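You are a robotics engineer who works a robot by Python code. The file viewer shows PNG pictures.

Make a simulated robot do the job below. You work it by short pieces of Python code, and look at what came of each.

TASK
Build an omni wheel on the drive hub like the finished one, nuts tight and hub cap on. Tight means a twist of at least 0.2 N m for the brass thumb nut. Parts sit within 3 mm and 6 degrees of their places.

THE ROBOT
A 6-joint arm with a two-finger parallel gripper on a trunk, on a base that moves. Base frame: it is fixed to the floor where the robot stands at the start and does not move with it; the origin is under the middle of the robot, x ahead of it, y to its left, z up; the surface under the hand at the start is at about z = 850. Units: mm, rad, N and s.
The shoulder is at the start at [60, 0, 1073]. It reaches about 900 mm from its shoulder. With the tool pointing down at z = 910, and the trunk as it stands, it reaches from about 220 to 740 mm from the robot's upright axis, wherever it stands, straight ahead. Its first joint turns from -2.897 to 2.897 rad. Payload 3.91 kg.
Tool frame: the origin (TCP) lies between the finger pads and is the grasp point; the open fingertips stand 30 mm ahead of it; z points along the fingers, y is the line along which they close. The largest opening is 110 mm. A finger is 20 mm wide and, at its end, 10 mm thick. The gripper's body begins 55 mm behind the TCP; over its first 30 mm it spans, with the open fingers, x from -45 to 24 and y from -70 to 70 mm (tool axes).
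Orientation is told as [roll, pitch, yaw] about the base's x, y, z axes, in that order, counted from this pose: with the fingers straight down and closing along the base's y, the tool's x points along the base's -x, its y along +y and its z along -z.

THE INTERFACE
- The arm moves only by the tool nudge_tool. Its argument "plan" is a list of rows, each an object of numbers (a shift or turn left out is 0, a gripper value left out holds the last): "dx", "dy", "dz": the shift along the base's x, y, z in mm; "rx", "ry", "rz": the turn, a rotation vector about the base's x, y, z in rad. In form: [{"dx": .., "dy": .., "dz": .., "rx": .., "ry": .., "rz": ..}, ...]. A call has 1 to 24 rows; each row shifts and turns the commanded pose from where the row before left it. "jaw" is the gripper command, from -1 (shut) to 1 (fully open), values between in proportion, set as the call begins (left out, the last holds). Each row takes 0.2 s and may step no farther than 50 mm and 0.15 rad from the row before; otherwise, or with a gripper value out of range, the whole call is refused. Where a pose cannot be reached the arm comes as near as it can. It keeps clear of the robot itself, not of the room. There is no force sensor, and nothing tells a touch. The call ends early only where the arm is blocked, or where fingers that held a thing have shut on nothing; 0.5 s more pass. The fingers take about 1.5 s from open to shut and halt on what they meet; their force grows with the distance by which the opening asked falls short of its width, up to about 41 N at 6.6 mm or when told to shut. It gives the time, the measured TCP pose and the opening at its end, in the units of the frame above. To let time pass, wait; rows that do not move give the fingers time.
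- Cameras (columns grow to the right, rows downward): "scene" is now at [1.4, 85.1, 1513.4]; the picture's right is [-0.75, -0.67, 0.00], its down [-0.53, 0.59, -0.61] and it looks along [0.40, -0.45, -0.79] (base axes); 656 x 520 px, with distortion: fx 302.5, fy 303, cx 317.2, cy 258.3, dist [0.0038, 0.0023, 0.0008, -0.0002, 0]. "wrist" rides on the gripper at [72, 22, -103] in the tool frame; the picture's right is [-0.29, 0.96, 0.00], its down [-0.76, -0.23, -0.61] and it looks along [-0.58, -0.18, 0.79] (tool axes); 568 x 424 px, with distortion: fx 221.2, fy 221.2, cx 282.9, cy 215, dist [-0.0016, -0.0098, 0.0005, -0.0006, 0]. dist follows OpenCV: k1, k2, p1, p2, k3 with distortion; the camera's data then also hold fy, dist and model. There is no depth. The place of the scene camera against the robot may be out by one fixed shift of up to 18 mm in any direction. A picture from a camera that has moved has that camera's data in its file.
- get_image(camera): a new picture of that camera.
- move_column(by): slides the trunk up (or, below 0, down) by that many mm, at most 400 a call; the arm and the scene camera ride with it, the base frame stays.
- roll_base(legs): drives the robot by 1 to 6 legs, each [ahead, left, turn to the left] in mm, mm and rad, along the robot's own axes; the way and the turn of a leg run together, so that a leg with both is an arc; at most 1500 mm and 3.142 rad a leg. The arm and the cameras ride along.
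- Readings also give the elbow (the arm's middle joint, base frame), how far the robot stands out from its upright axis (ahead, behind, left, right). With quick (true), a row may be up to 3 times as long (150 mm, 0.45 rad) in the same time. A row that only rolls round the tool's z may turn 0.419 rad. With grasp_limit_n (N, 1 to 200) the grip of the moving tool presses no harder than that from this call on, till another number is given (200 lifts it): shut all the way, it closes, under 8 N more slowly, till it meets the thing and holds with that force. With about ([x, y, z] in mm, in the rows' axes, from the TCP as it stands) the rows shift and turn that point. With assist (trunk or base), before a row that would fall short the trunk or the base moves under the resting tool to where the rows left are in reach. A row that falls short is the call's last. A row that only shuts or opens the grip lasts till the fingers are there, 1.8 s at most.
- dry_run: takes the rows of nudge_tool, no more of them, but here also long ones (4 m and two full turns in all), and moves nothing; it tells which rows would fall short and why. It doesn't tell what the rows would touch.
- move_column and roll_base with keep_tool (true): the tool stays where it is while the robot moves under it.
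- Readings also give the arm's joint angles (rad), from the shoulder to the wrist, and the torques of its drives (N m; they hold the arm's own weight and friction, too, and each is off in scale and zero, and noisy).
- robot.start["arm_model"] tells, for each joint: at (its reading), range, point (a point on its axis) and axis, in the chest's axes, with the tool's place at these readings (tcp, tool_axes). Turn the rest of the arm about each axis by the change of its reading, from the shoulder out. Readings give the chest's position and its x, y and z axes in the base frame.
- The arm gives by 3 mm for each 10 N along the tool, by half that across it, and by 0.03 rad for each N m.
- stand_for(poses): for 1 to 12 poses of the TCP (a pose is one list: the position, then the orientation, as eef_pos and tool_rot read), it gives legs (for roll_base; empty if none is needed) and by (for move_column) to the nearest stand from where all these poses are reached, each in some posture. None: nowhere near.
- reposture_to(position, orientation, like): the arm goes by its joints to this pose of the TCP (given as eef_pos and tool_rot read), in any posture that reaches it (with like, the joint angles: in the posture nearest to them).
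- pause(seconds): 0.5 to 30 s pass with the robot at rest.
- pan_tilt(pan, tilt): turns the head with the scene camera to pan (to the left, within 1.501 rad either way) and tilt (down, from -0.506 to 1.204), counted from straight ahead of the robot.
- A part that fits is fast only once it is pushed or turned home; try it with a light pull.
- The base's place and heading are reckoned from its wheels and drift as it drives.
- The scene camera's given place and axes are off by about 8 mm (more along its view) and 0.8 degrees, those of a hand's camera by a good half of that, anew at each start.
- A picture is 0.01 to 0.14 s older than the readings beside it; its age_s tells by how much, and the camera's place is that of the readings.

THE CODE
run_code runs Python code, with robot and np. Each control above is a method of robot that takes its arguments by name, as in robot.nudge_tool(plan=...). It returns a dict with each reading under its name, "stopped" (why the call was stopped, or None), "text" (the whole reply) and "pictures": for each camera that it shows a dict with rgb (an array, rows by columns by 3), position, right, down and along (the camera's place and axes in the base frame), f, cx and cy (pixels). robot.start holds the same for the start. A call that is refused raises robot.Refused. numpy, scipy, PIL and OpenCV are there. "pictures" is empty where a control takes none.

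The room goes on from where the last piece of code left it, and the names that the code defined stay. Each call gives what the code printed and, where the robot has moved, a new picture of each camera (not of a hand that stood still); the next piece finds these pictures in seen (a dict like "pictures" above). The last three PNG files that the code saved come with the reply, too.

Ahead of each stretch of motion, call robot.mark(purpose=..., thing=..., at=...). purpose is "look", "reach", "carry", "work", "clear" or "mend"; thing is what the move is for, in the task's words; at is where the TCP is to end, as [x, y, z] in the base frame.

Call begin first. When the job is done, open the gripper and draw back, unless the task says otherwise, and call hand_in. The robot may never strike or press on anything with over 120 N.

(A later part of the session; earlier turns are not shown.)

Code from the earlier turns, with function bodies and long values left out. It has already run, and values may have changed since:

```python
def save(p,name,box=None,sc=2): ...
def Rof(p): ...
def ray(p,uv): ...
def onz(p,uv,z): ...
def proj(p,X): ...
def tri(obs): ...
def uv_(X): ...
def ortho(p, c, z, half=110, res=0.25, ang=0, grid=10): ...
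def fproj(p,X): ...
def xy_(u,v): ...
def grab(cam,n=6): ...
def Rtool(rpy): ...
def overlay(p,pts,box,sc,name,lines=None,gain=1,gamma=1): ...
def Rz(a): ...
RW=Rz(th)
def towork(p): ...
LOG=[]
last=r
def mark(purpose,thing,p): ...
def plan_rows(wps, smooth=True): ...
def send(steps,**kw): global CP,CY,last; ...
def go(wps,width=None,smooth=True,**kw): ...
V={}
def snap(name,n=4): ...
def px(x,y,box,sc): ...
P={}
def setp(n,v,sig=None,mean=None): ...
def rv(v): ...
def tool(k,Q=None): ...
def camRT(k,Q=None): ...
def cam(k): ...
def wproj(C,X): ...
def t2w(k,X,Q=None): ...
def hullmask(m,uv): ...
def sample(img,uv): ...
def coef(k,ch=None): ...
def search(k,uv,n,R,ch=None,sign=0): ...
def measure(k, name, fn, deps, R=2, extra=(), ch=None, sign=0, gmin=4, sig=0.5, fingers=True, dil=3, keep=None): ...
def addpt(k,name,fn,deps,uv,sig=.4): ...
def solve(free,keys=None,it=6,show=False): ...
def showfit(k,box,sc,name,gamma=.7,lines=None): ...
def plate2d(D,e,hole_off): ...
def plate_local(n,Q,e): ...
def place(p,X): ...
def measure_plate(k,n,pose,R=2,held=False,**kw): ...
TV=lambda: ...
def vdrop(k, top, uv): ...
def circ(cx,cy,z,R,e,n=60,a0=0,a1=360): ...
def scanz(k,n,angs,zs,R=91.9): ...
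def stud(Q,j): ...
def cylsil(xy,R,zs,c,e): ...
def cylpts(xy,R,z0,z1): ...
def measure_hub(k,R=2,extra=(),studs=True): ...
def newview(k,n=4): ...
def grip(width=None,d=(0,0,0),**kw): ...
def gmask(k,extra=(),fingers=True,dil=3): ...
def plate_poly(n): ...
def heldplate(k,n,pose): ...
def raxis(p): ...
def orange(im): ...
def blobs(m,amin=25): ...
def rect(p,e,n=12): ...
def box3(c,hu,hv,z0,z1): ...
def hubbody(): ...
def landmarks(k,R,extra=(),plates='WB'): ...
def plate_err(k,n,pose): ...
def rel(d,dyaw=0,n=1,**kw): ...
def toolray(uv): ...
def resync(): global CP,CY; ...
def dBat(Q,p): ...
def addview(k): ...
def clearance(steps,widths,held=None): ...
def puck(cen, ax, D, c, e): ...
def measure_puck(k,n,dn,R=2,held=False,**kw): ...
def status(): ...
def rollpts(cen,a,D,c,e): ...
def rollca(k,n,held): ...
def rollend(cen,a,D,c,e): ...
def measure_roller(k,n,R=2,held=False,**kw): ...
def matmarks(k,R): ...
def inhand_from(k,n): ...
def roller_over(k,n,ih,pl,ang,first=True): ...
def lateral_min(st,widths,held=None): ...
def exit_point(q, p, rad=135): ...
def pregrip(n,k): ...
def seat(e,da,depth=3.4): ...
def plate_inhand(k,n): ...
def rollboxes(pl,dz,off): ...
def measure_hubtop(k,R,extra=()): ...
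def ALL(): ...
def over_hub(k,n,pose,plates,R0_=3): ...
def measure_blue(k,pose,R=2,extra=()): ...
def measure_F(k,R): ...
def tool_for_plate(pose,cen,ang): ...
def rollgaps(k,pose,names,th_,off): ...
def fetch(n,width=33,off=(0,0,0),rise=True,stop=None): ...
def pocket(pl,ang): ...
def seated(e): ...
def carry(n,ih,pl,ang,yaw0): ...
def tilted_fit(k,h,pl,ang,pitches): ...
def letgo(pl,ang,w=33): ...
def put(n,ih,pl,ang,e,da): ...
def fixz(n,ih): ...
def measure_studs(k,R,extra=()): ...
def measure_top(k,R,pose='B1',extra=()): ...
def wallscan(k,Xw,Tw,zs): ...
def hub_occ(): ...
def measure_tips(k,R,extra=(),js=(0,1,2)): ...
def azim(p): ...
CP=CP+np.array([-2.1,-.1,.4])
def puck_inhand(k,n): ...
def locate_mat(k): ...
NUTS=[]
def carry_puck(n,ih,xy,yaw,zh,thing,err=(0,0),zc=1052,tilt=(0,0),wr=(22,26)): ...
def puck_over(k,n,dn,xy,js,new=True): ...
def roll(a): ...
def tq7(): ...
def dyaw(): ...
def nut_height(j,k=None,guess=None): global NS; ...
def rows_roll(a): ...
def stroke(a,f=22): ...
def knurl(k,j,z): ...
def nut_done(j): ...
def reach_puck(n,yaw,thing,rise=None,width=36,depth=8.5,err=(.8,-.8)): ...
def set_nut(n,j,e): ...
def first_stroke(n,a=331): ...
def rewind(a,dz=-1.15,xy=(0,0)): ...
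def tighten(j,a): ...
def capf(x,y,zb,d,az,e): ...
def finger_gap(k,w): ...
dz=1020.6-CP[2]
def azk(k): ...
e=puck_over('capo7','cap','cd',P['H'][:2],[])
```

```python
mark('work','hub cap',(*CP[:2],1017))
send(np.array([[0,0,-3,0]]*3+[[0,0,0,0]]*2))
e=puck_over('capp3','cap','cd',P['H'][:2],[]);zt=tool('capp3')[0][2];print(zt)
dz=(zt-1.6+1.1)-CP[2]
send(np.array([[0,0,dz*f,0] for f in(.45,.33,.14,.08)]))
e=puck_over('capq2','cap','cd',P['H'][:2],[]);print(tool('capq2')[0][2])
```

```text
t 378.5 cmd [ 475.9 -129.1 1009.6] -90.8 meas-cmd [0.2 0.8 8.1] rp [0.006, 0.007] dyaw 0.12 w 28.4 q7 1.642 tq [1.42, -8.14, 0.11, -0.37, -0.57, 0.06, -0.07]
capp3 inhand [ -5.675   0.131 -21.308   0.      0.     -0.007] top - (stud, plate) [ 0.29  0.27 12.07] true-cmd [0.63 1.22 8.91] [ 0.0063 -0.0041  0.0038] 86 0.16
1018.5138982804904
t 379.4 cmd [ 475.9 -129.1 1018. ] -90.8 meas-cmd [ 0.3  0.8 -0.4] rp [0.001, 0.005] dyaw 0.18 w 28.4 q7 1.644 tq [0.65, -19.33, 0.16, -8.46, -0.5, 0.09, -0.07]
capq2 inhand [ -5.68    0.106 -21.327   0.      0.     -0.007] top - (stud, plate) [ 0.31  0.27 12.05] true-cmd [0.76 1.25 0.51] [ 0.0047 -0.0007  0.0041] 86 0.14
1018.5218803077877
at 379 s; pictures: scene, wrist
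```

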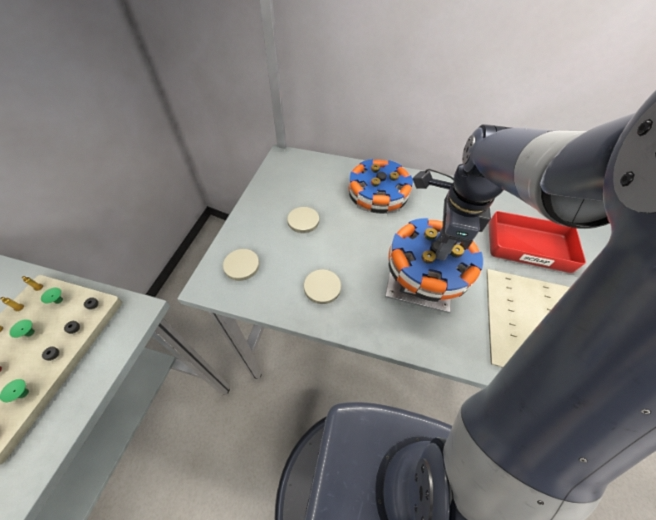

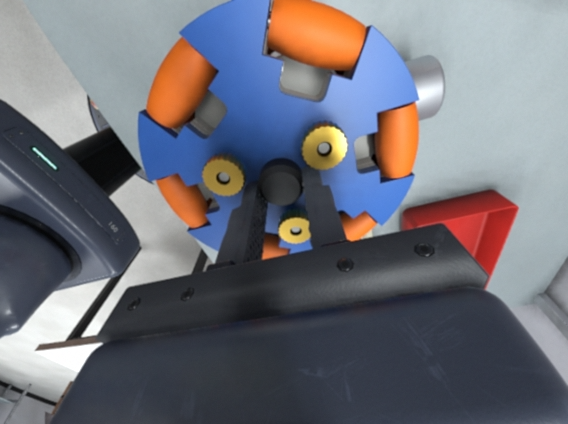

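```python
prev=None
vk={tuple(np.round(V[k]['cmd'][:4],3)):k for k in V if 'cmd' in V[k] and 'T_'+k in P}
for i,(c,y,r) in enumerate(LOG):
    if prev is not None and np.linalg.norm(c[:2]-P['H'][:2])<110:
        dz=c[2]-prev[2];k=vk.get(tuple(np.round(np.r_[c,y],3)))
        if (0<dz<60 and np.linalg.norm(c[:2]-prev[:2])<15) or i>len(LOG)-14:
            m=RW.T@np.array(r['eef_pos']);m=m+dBat(P,m)[:3]
            print(i,k,np.round(c,1),'dz',round(dz,1),'meas',round(m[2]-c[2],1),'vis',k and round(P['T_'+k][2]-c[2],2),'tq2,4',r['joint torques'][1],r['joint torques'][3],'w',r['grip_width'],'q',r['joint angles'][1],r['joint angles'][3],r['joint angles'][5])
print(last['text'])
```

```text
time: 379.4
eef_pos: [314.0, -379.9, 1018.0]
tool_rot: [0.001, 0.005, -2.198]
grip_width: 28.4
joint angles: [-0.045, 0.461, 0.0, 1.614, 0.005, 1.065, 1.644]
joint torques: [0.65, -19.33, 0.16, -8.46, -0.5, 0.09, -0.07]
elbow: [76.6, -232.3, 1413.0]
joints allow a turn about the tool's z of: [1.222, -4.538]
trunk travel left (down, up): [-513.0, 77.0]
robot x, y, heading: [-90.4, -130.3, -0.596]
stands out: [532.0, 296.0, 296.0, 296.0]
chest position: [-90.9, -130.4, 1073.1]
chest axes: [[0.8284, -0.5601, -0.0007], [0.5601, 0.8284, -0.0008], [0.001, 0.0003, 1.0]]
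head pan, tilt: [0.248, 0.948]
at 379 s; pictures: none, as the robot has not moved
```

```python
for i in range(1,len(LOG)):
    c,y,r=LOG[i];prev=LOG[i-1][0]
    if np.linalg.norm(c[:2]-P['H'][:2])<110:
        dz=c[2]-prev[2];k=vk.get(tuple(np.round(np.r_[c,y],3)))
        if (0<dz<60 and np.linalg.norm(c[:2]-prev[:2])<15) or i>len(LOG)-14:
            m=RW.T@np.array(r['eef_pos']);m=m+dBat(P,m)[:3]
            print(i,k,np.round(c,1),'dz',round(dz,1),'meas',round(m[2]-c[2],1),'vis',k and round(P['T_'+k][2]-c[2],2),'tq2,4',r['joint torques'][1],r['joint torques'][3],'w',r['grip_width'],'q',r['joint angles'][1],r['joint angles'][3],r['joint angles'][5],r['chest position'][2])
```

```text
55 w8 [ 478.1 -122.5 1002.4] dz 8.7 meas 0.3 vis 1.67 tq2,4 -22.3 -10.41 w 103.2 q 0.496 1.613 1.056 1074.0
60 w12 [ 477.6 -122.6 1044. ] dz 51.6 meas 1.0 vis 2.12 tq2,4 -17.05 -8.74 w 110.1 q 0.419 1.578 1.141 1074.1
70 r12u [ 517.8  -52.3 1005.8] dz 7.0 meas 1.9 vis 2.09 tq2,4 -20.59 -7.85 w 23.7 q 0.595 1.442 1.105 1073.3
100 b1 [ 440.8  -52.7 1046. ] dz 46.9 meas 1.7 vis 1.44 tq2,4 -15.17 -9.12 w 33.3 q 0.358 1.658 1.126 1073.2
110 b10 [ 478.8 -122.6 1008.6] dz 4.5 meas 2.8 vis 0.74 tq2,4 -18.01 -7.37 w 102.9 q 0.475 1.623 1.04 1073.3
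112 b11 [ 478.8 -123.1 1046. ] dz 37.4 meas 1.0 vis -0.07 tq2,4 -16.54 -9.34 w 108.8 q 0.421 1.574 1.143 1072.1
137 None [ 507.2 -104.3 1054. ] dz 31.3 meas 0.1 vis None tq2,4 -20.17 -9.5 w 36.3 q 0.492 1.447 1.204 1073.3
146 None [ 444.7 -104.4 1025.5] dz 0.3 meas 0.6 vis None tq2,4 -15.88 -8.29 w 33.5 q 0.387 1.695 1.065 1073.1
165 None [ 475.7 -158.2 1029.8] dz 4.1 meas 2.3 vis None tq2,4 -15.7 -8.13 w 24.3 q 0.436 1.6 1.103 1072.9
181 capo [ 475.9 -127.7 1035. ] dz 149.4 meas 1.8 vis 2.77 tq2,4 -16.92 -9.13 w 28.4 q 0.431 1.59 1.122 1073.1
182 capo2 [ 476.5 -128.4 1026.5] dz -8.5 meas 1.7 vis 2.49 tq2,4 -17.11 -9.22 w 28.4 q 0.447 1.599 1.098 1073.1
183 capo3 [ 476.4 -129.3 1023.5] dz -3.0 meas 0.9 vis 2.44 tq2,4 -17.18 -8.45 w 28.4 q 0.45 1.604 1.089 1073.1
184 capo4 [ 476.3 -129.6 1019. ] dz -4.5 meas 1.1 vis 2.45 tq2,4 -16.77 -7.67 w 28.4 q 0.457 1.609 1.077 1072.2
185 capp [ 476.3 -129.6 1009.4] dz -9.6 meas 9.1 vis 10.14 tq2,4 -5.69 -0.5 w 28.4 q 0.464 1.609 1.068 1074.0
186 capp2 [ 476.3 -129.6 1004.4] dz -5.0 meas 14.2 vis 14.47 tq2,4 -1.19 2.01 w 28.5 q 0.464 1.613 1.061 1073.8
187 capq [ 476.3 -129.6 1020.6] dz 16.2 meas 0.9 vis 1.93 tq2,4 -17.24 -8.86 w 28.4 q 0.456 1.607 1.079 1073.1
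188 capo5 [ 476.1 -129.6 1024.6] dz 4.0 meas 0.9 vis 1.68 tq2,4 -17.96 -8.9 w 28.4 q 0.452 1.6 1.091 1073.1
189 capo6 [ 475.4 -129.4 1018.6] dz -6.0 meas 4.6 vis 5.09 tq2,4 -14.11 -6.69 w 28.4 q 0.452 1.609 1.079 1073.2
190 capo7 [ 475.9 -129.1 1018.6] dz 0.0 meas 1.2 vis 1.15 tq2,4 -17.08 -7.65 w 28.4 q 0.461 1.611 1.072 1073.1
191 capp3 [ 475.9 -129.1 1009.6] dz -9.0 meas 8.1 vis 8.91 tq2,4 -8.14 -0.37 w 28.4 q 0.461 1.616 1.059 1072.7
192 capq2 [ 475.9 -129.1 1018. ] dz 8.4 meas -0.4 vis 0.51 tq2,4 -19.33 -8.46 w 28.4 q 0.461 1.614 1.065 1073.1
at 379 s; pictures: none, as the robot has not moved
```

```python
send(np.array([[0,0,.4,0]]*2))
e=puck_over('capq3','cap','cd',P['H'][:2],[]);print(tool('capq3')[0][2],last['joint angles'])
```

```text
t 379.9 cmd [ 475.9 -129.1 1018.8] -90.8 meas-cmd [ 0.3  0.8 -1.2] rp [0.001, 0.005] dyaw 0.18 w 28.4 q7 1.646 tq [0.9, -20.78, 0.13, -9.62, -0.63, 0.24, -0.05]
capq3 inhand [ -5.683   0.115 -21.333   0.     -0.     -0.007] top - (stud, plate) [ 0.36  0.26 12.05] true-cmd [ 0.77  1.25 -0.28] [ 0.0043 -0.0014  0.0037] 86 0.14
1018.5373707948231 [-0.045, 0.459, 0.0, 1.616, 0.005, 1.063, 1.646]
at 380 s; pictures: scene, wrist
```

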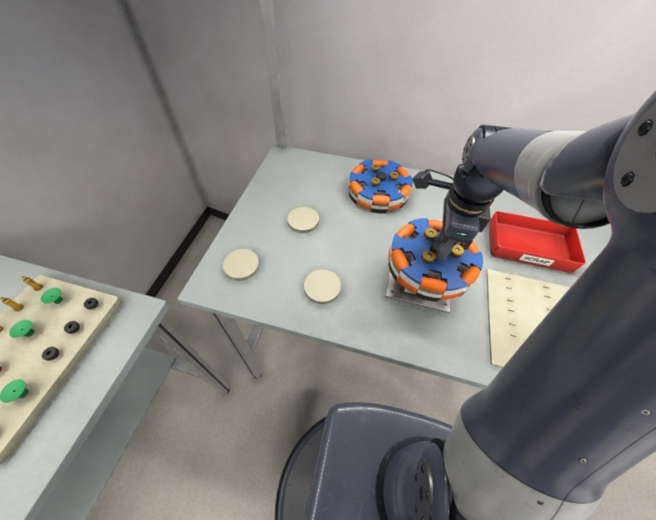

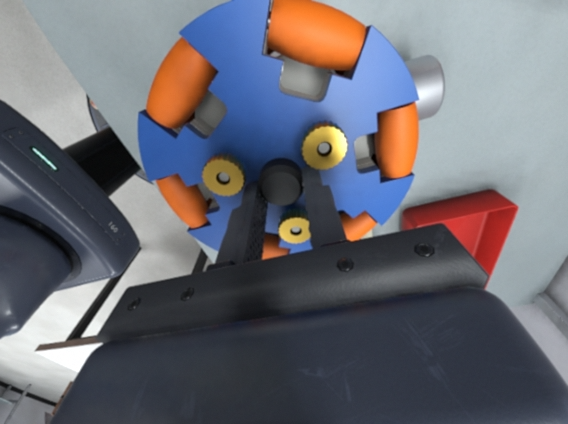

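```python
print(finger_gap('capq3',35))
mark('clear','hub cap',(CP[0],CP[1]-2,1125));grip(35)
go([(CP[0],CP[1]-2,1040,None,10),(CP[0],CP[1]-2,1125,None,35)])
newview('fin');k='fin'
for R in(4,2,1.2):
    measure_top(k,R,extra=NUTS);solve(['T_'+k])
C=camRT(k)
X=np.vstack([circ(*stud(P,j),P['B1'][2]+16,12.4,0,16) for j in range(3)]+[circ(*P['H'][:2],986+14.75,12.16,0,16),circ(*P['H'][:2],986,14.8,0,8,0,160)])
overlay(V[k],wproj(C,X),(170,0,400,200),5,'a.png',gamma=.8)
save(V[k]['S'],'b.png',(335,145,505,325),6)
```

```text
[1.4, 1.3, 14.4]
t 380.7 cmd [ 475.9 -129.1 1018.8] -90.8 meas-cmd [0.2 0.9 2.1] rp [0.001, 0.005] dyaw 0.18 w 34.6 q7 1.646 tq [-0.51, -17.09, 0.14, -8.97, -0.06, 0.06, 0.0]
t 382.6 cmd [ 475.9 -131.1 1125. ] -90.8 meas-cmd [-0.5  2.4  1.3] rp [0.001, 0.005] dyaw 0.18 w 34.6 q7 1.646 tq [0.38, -16.21, 0.04, -10.17, 0.03, 0.02, -0.07]
at 383 s; pictures: scene, wrist, a.png, b.png
```

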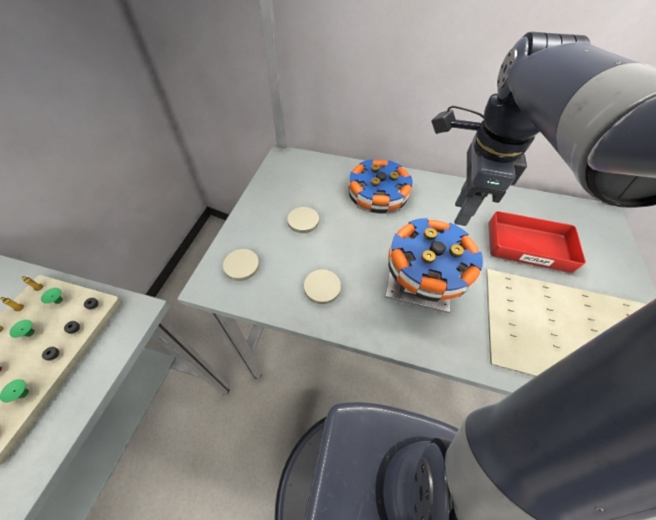

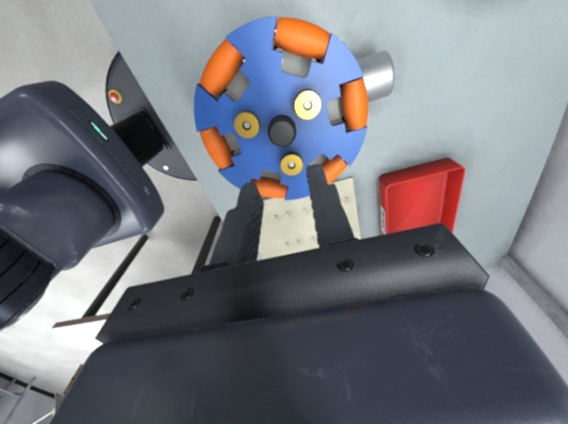

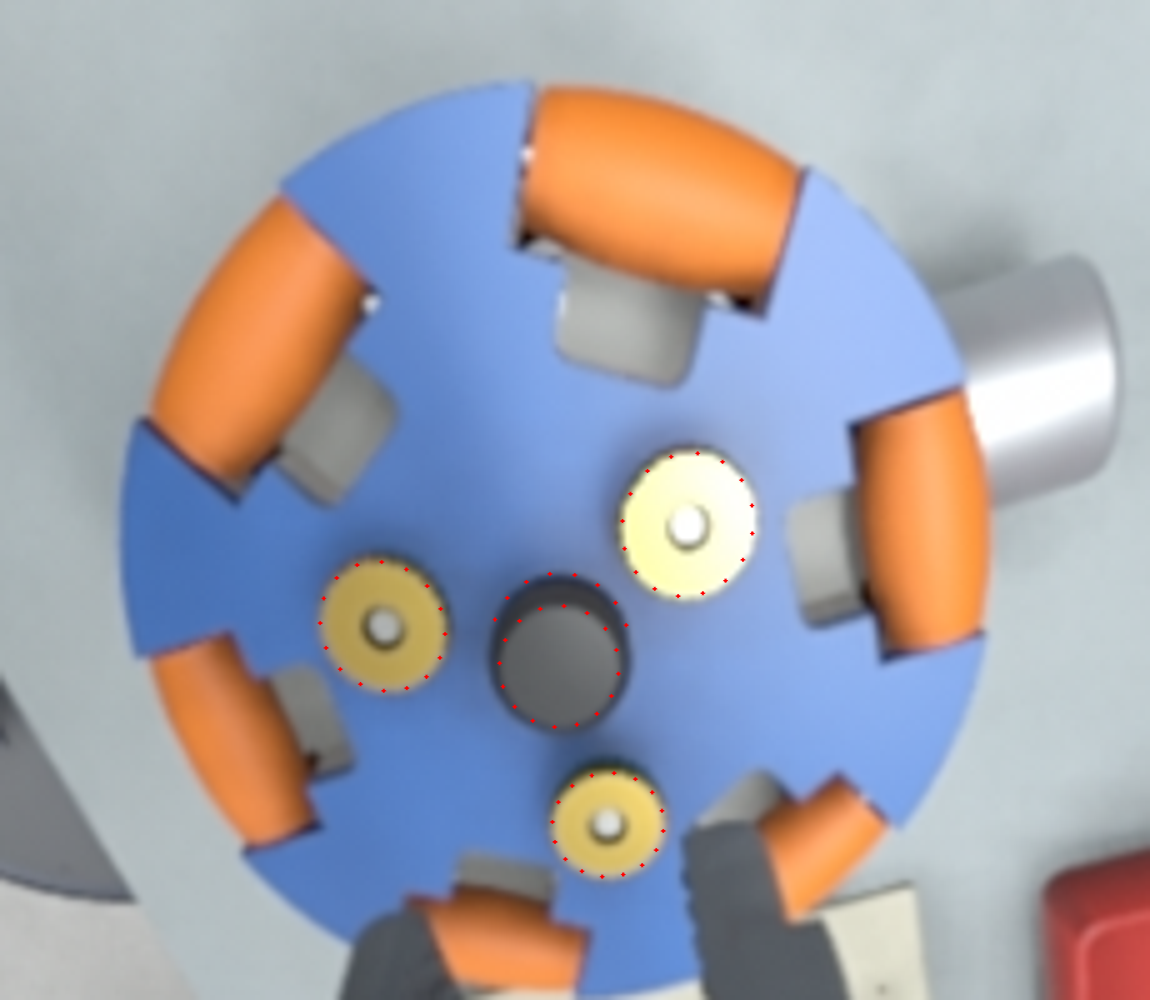

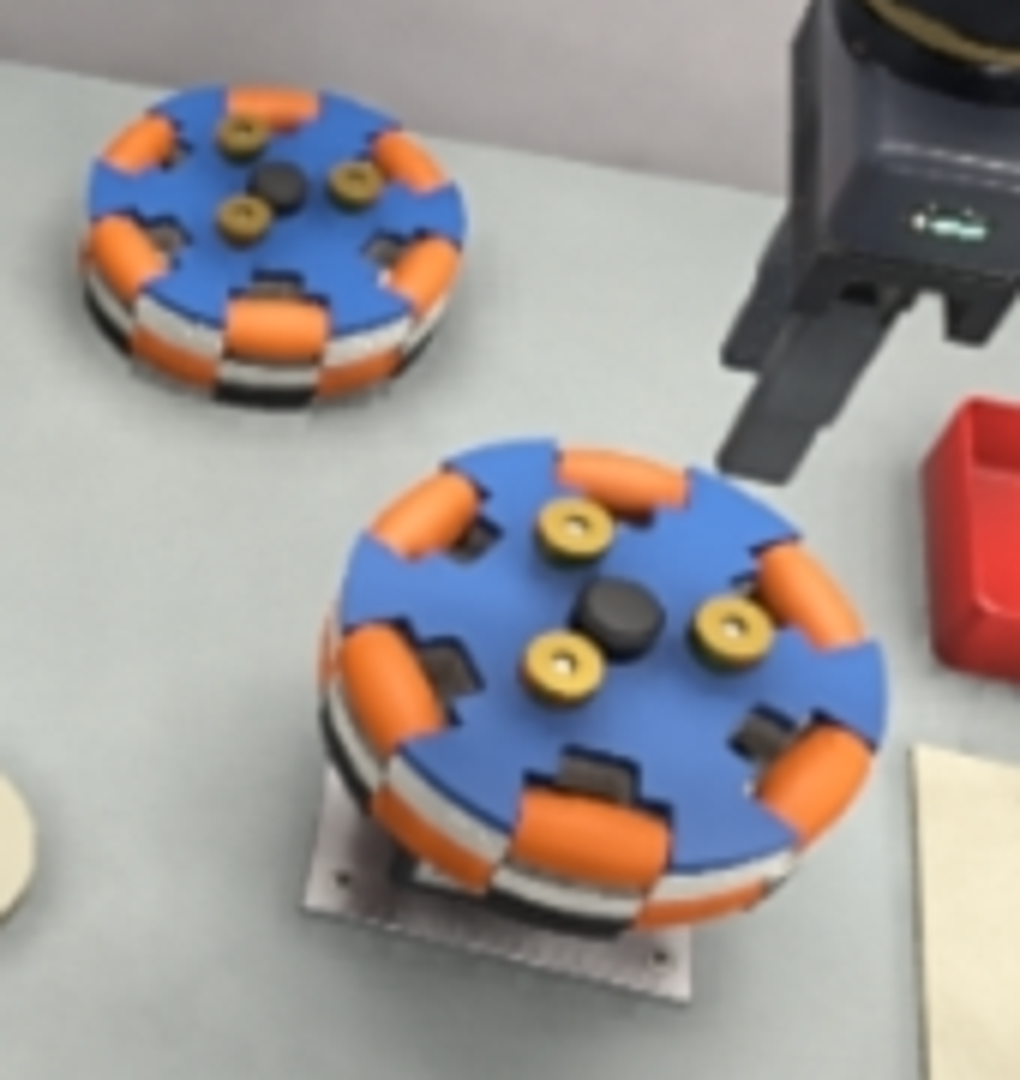

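Request:
hand_in()

```text
Handed in.
```

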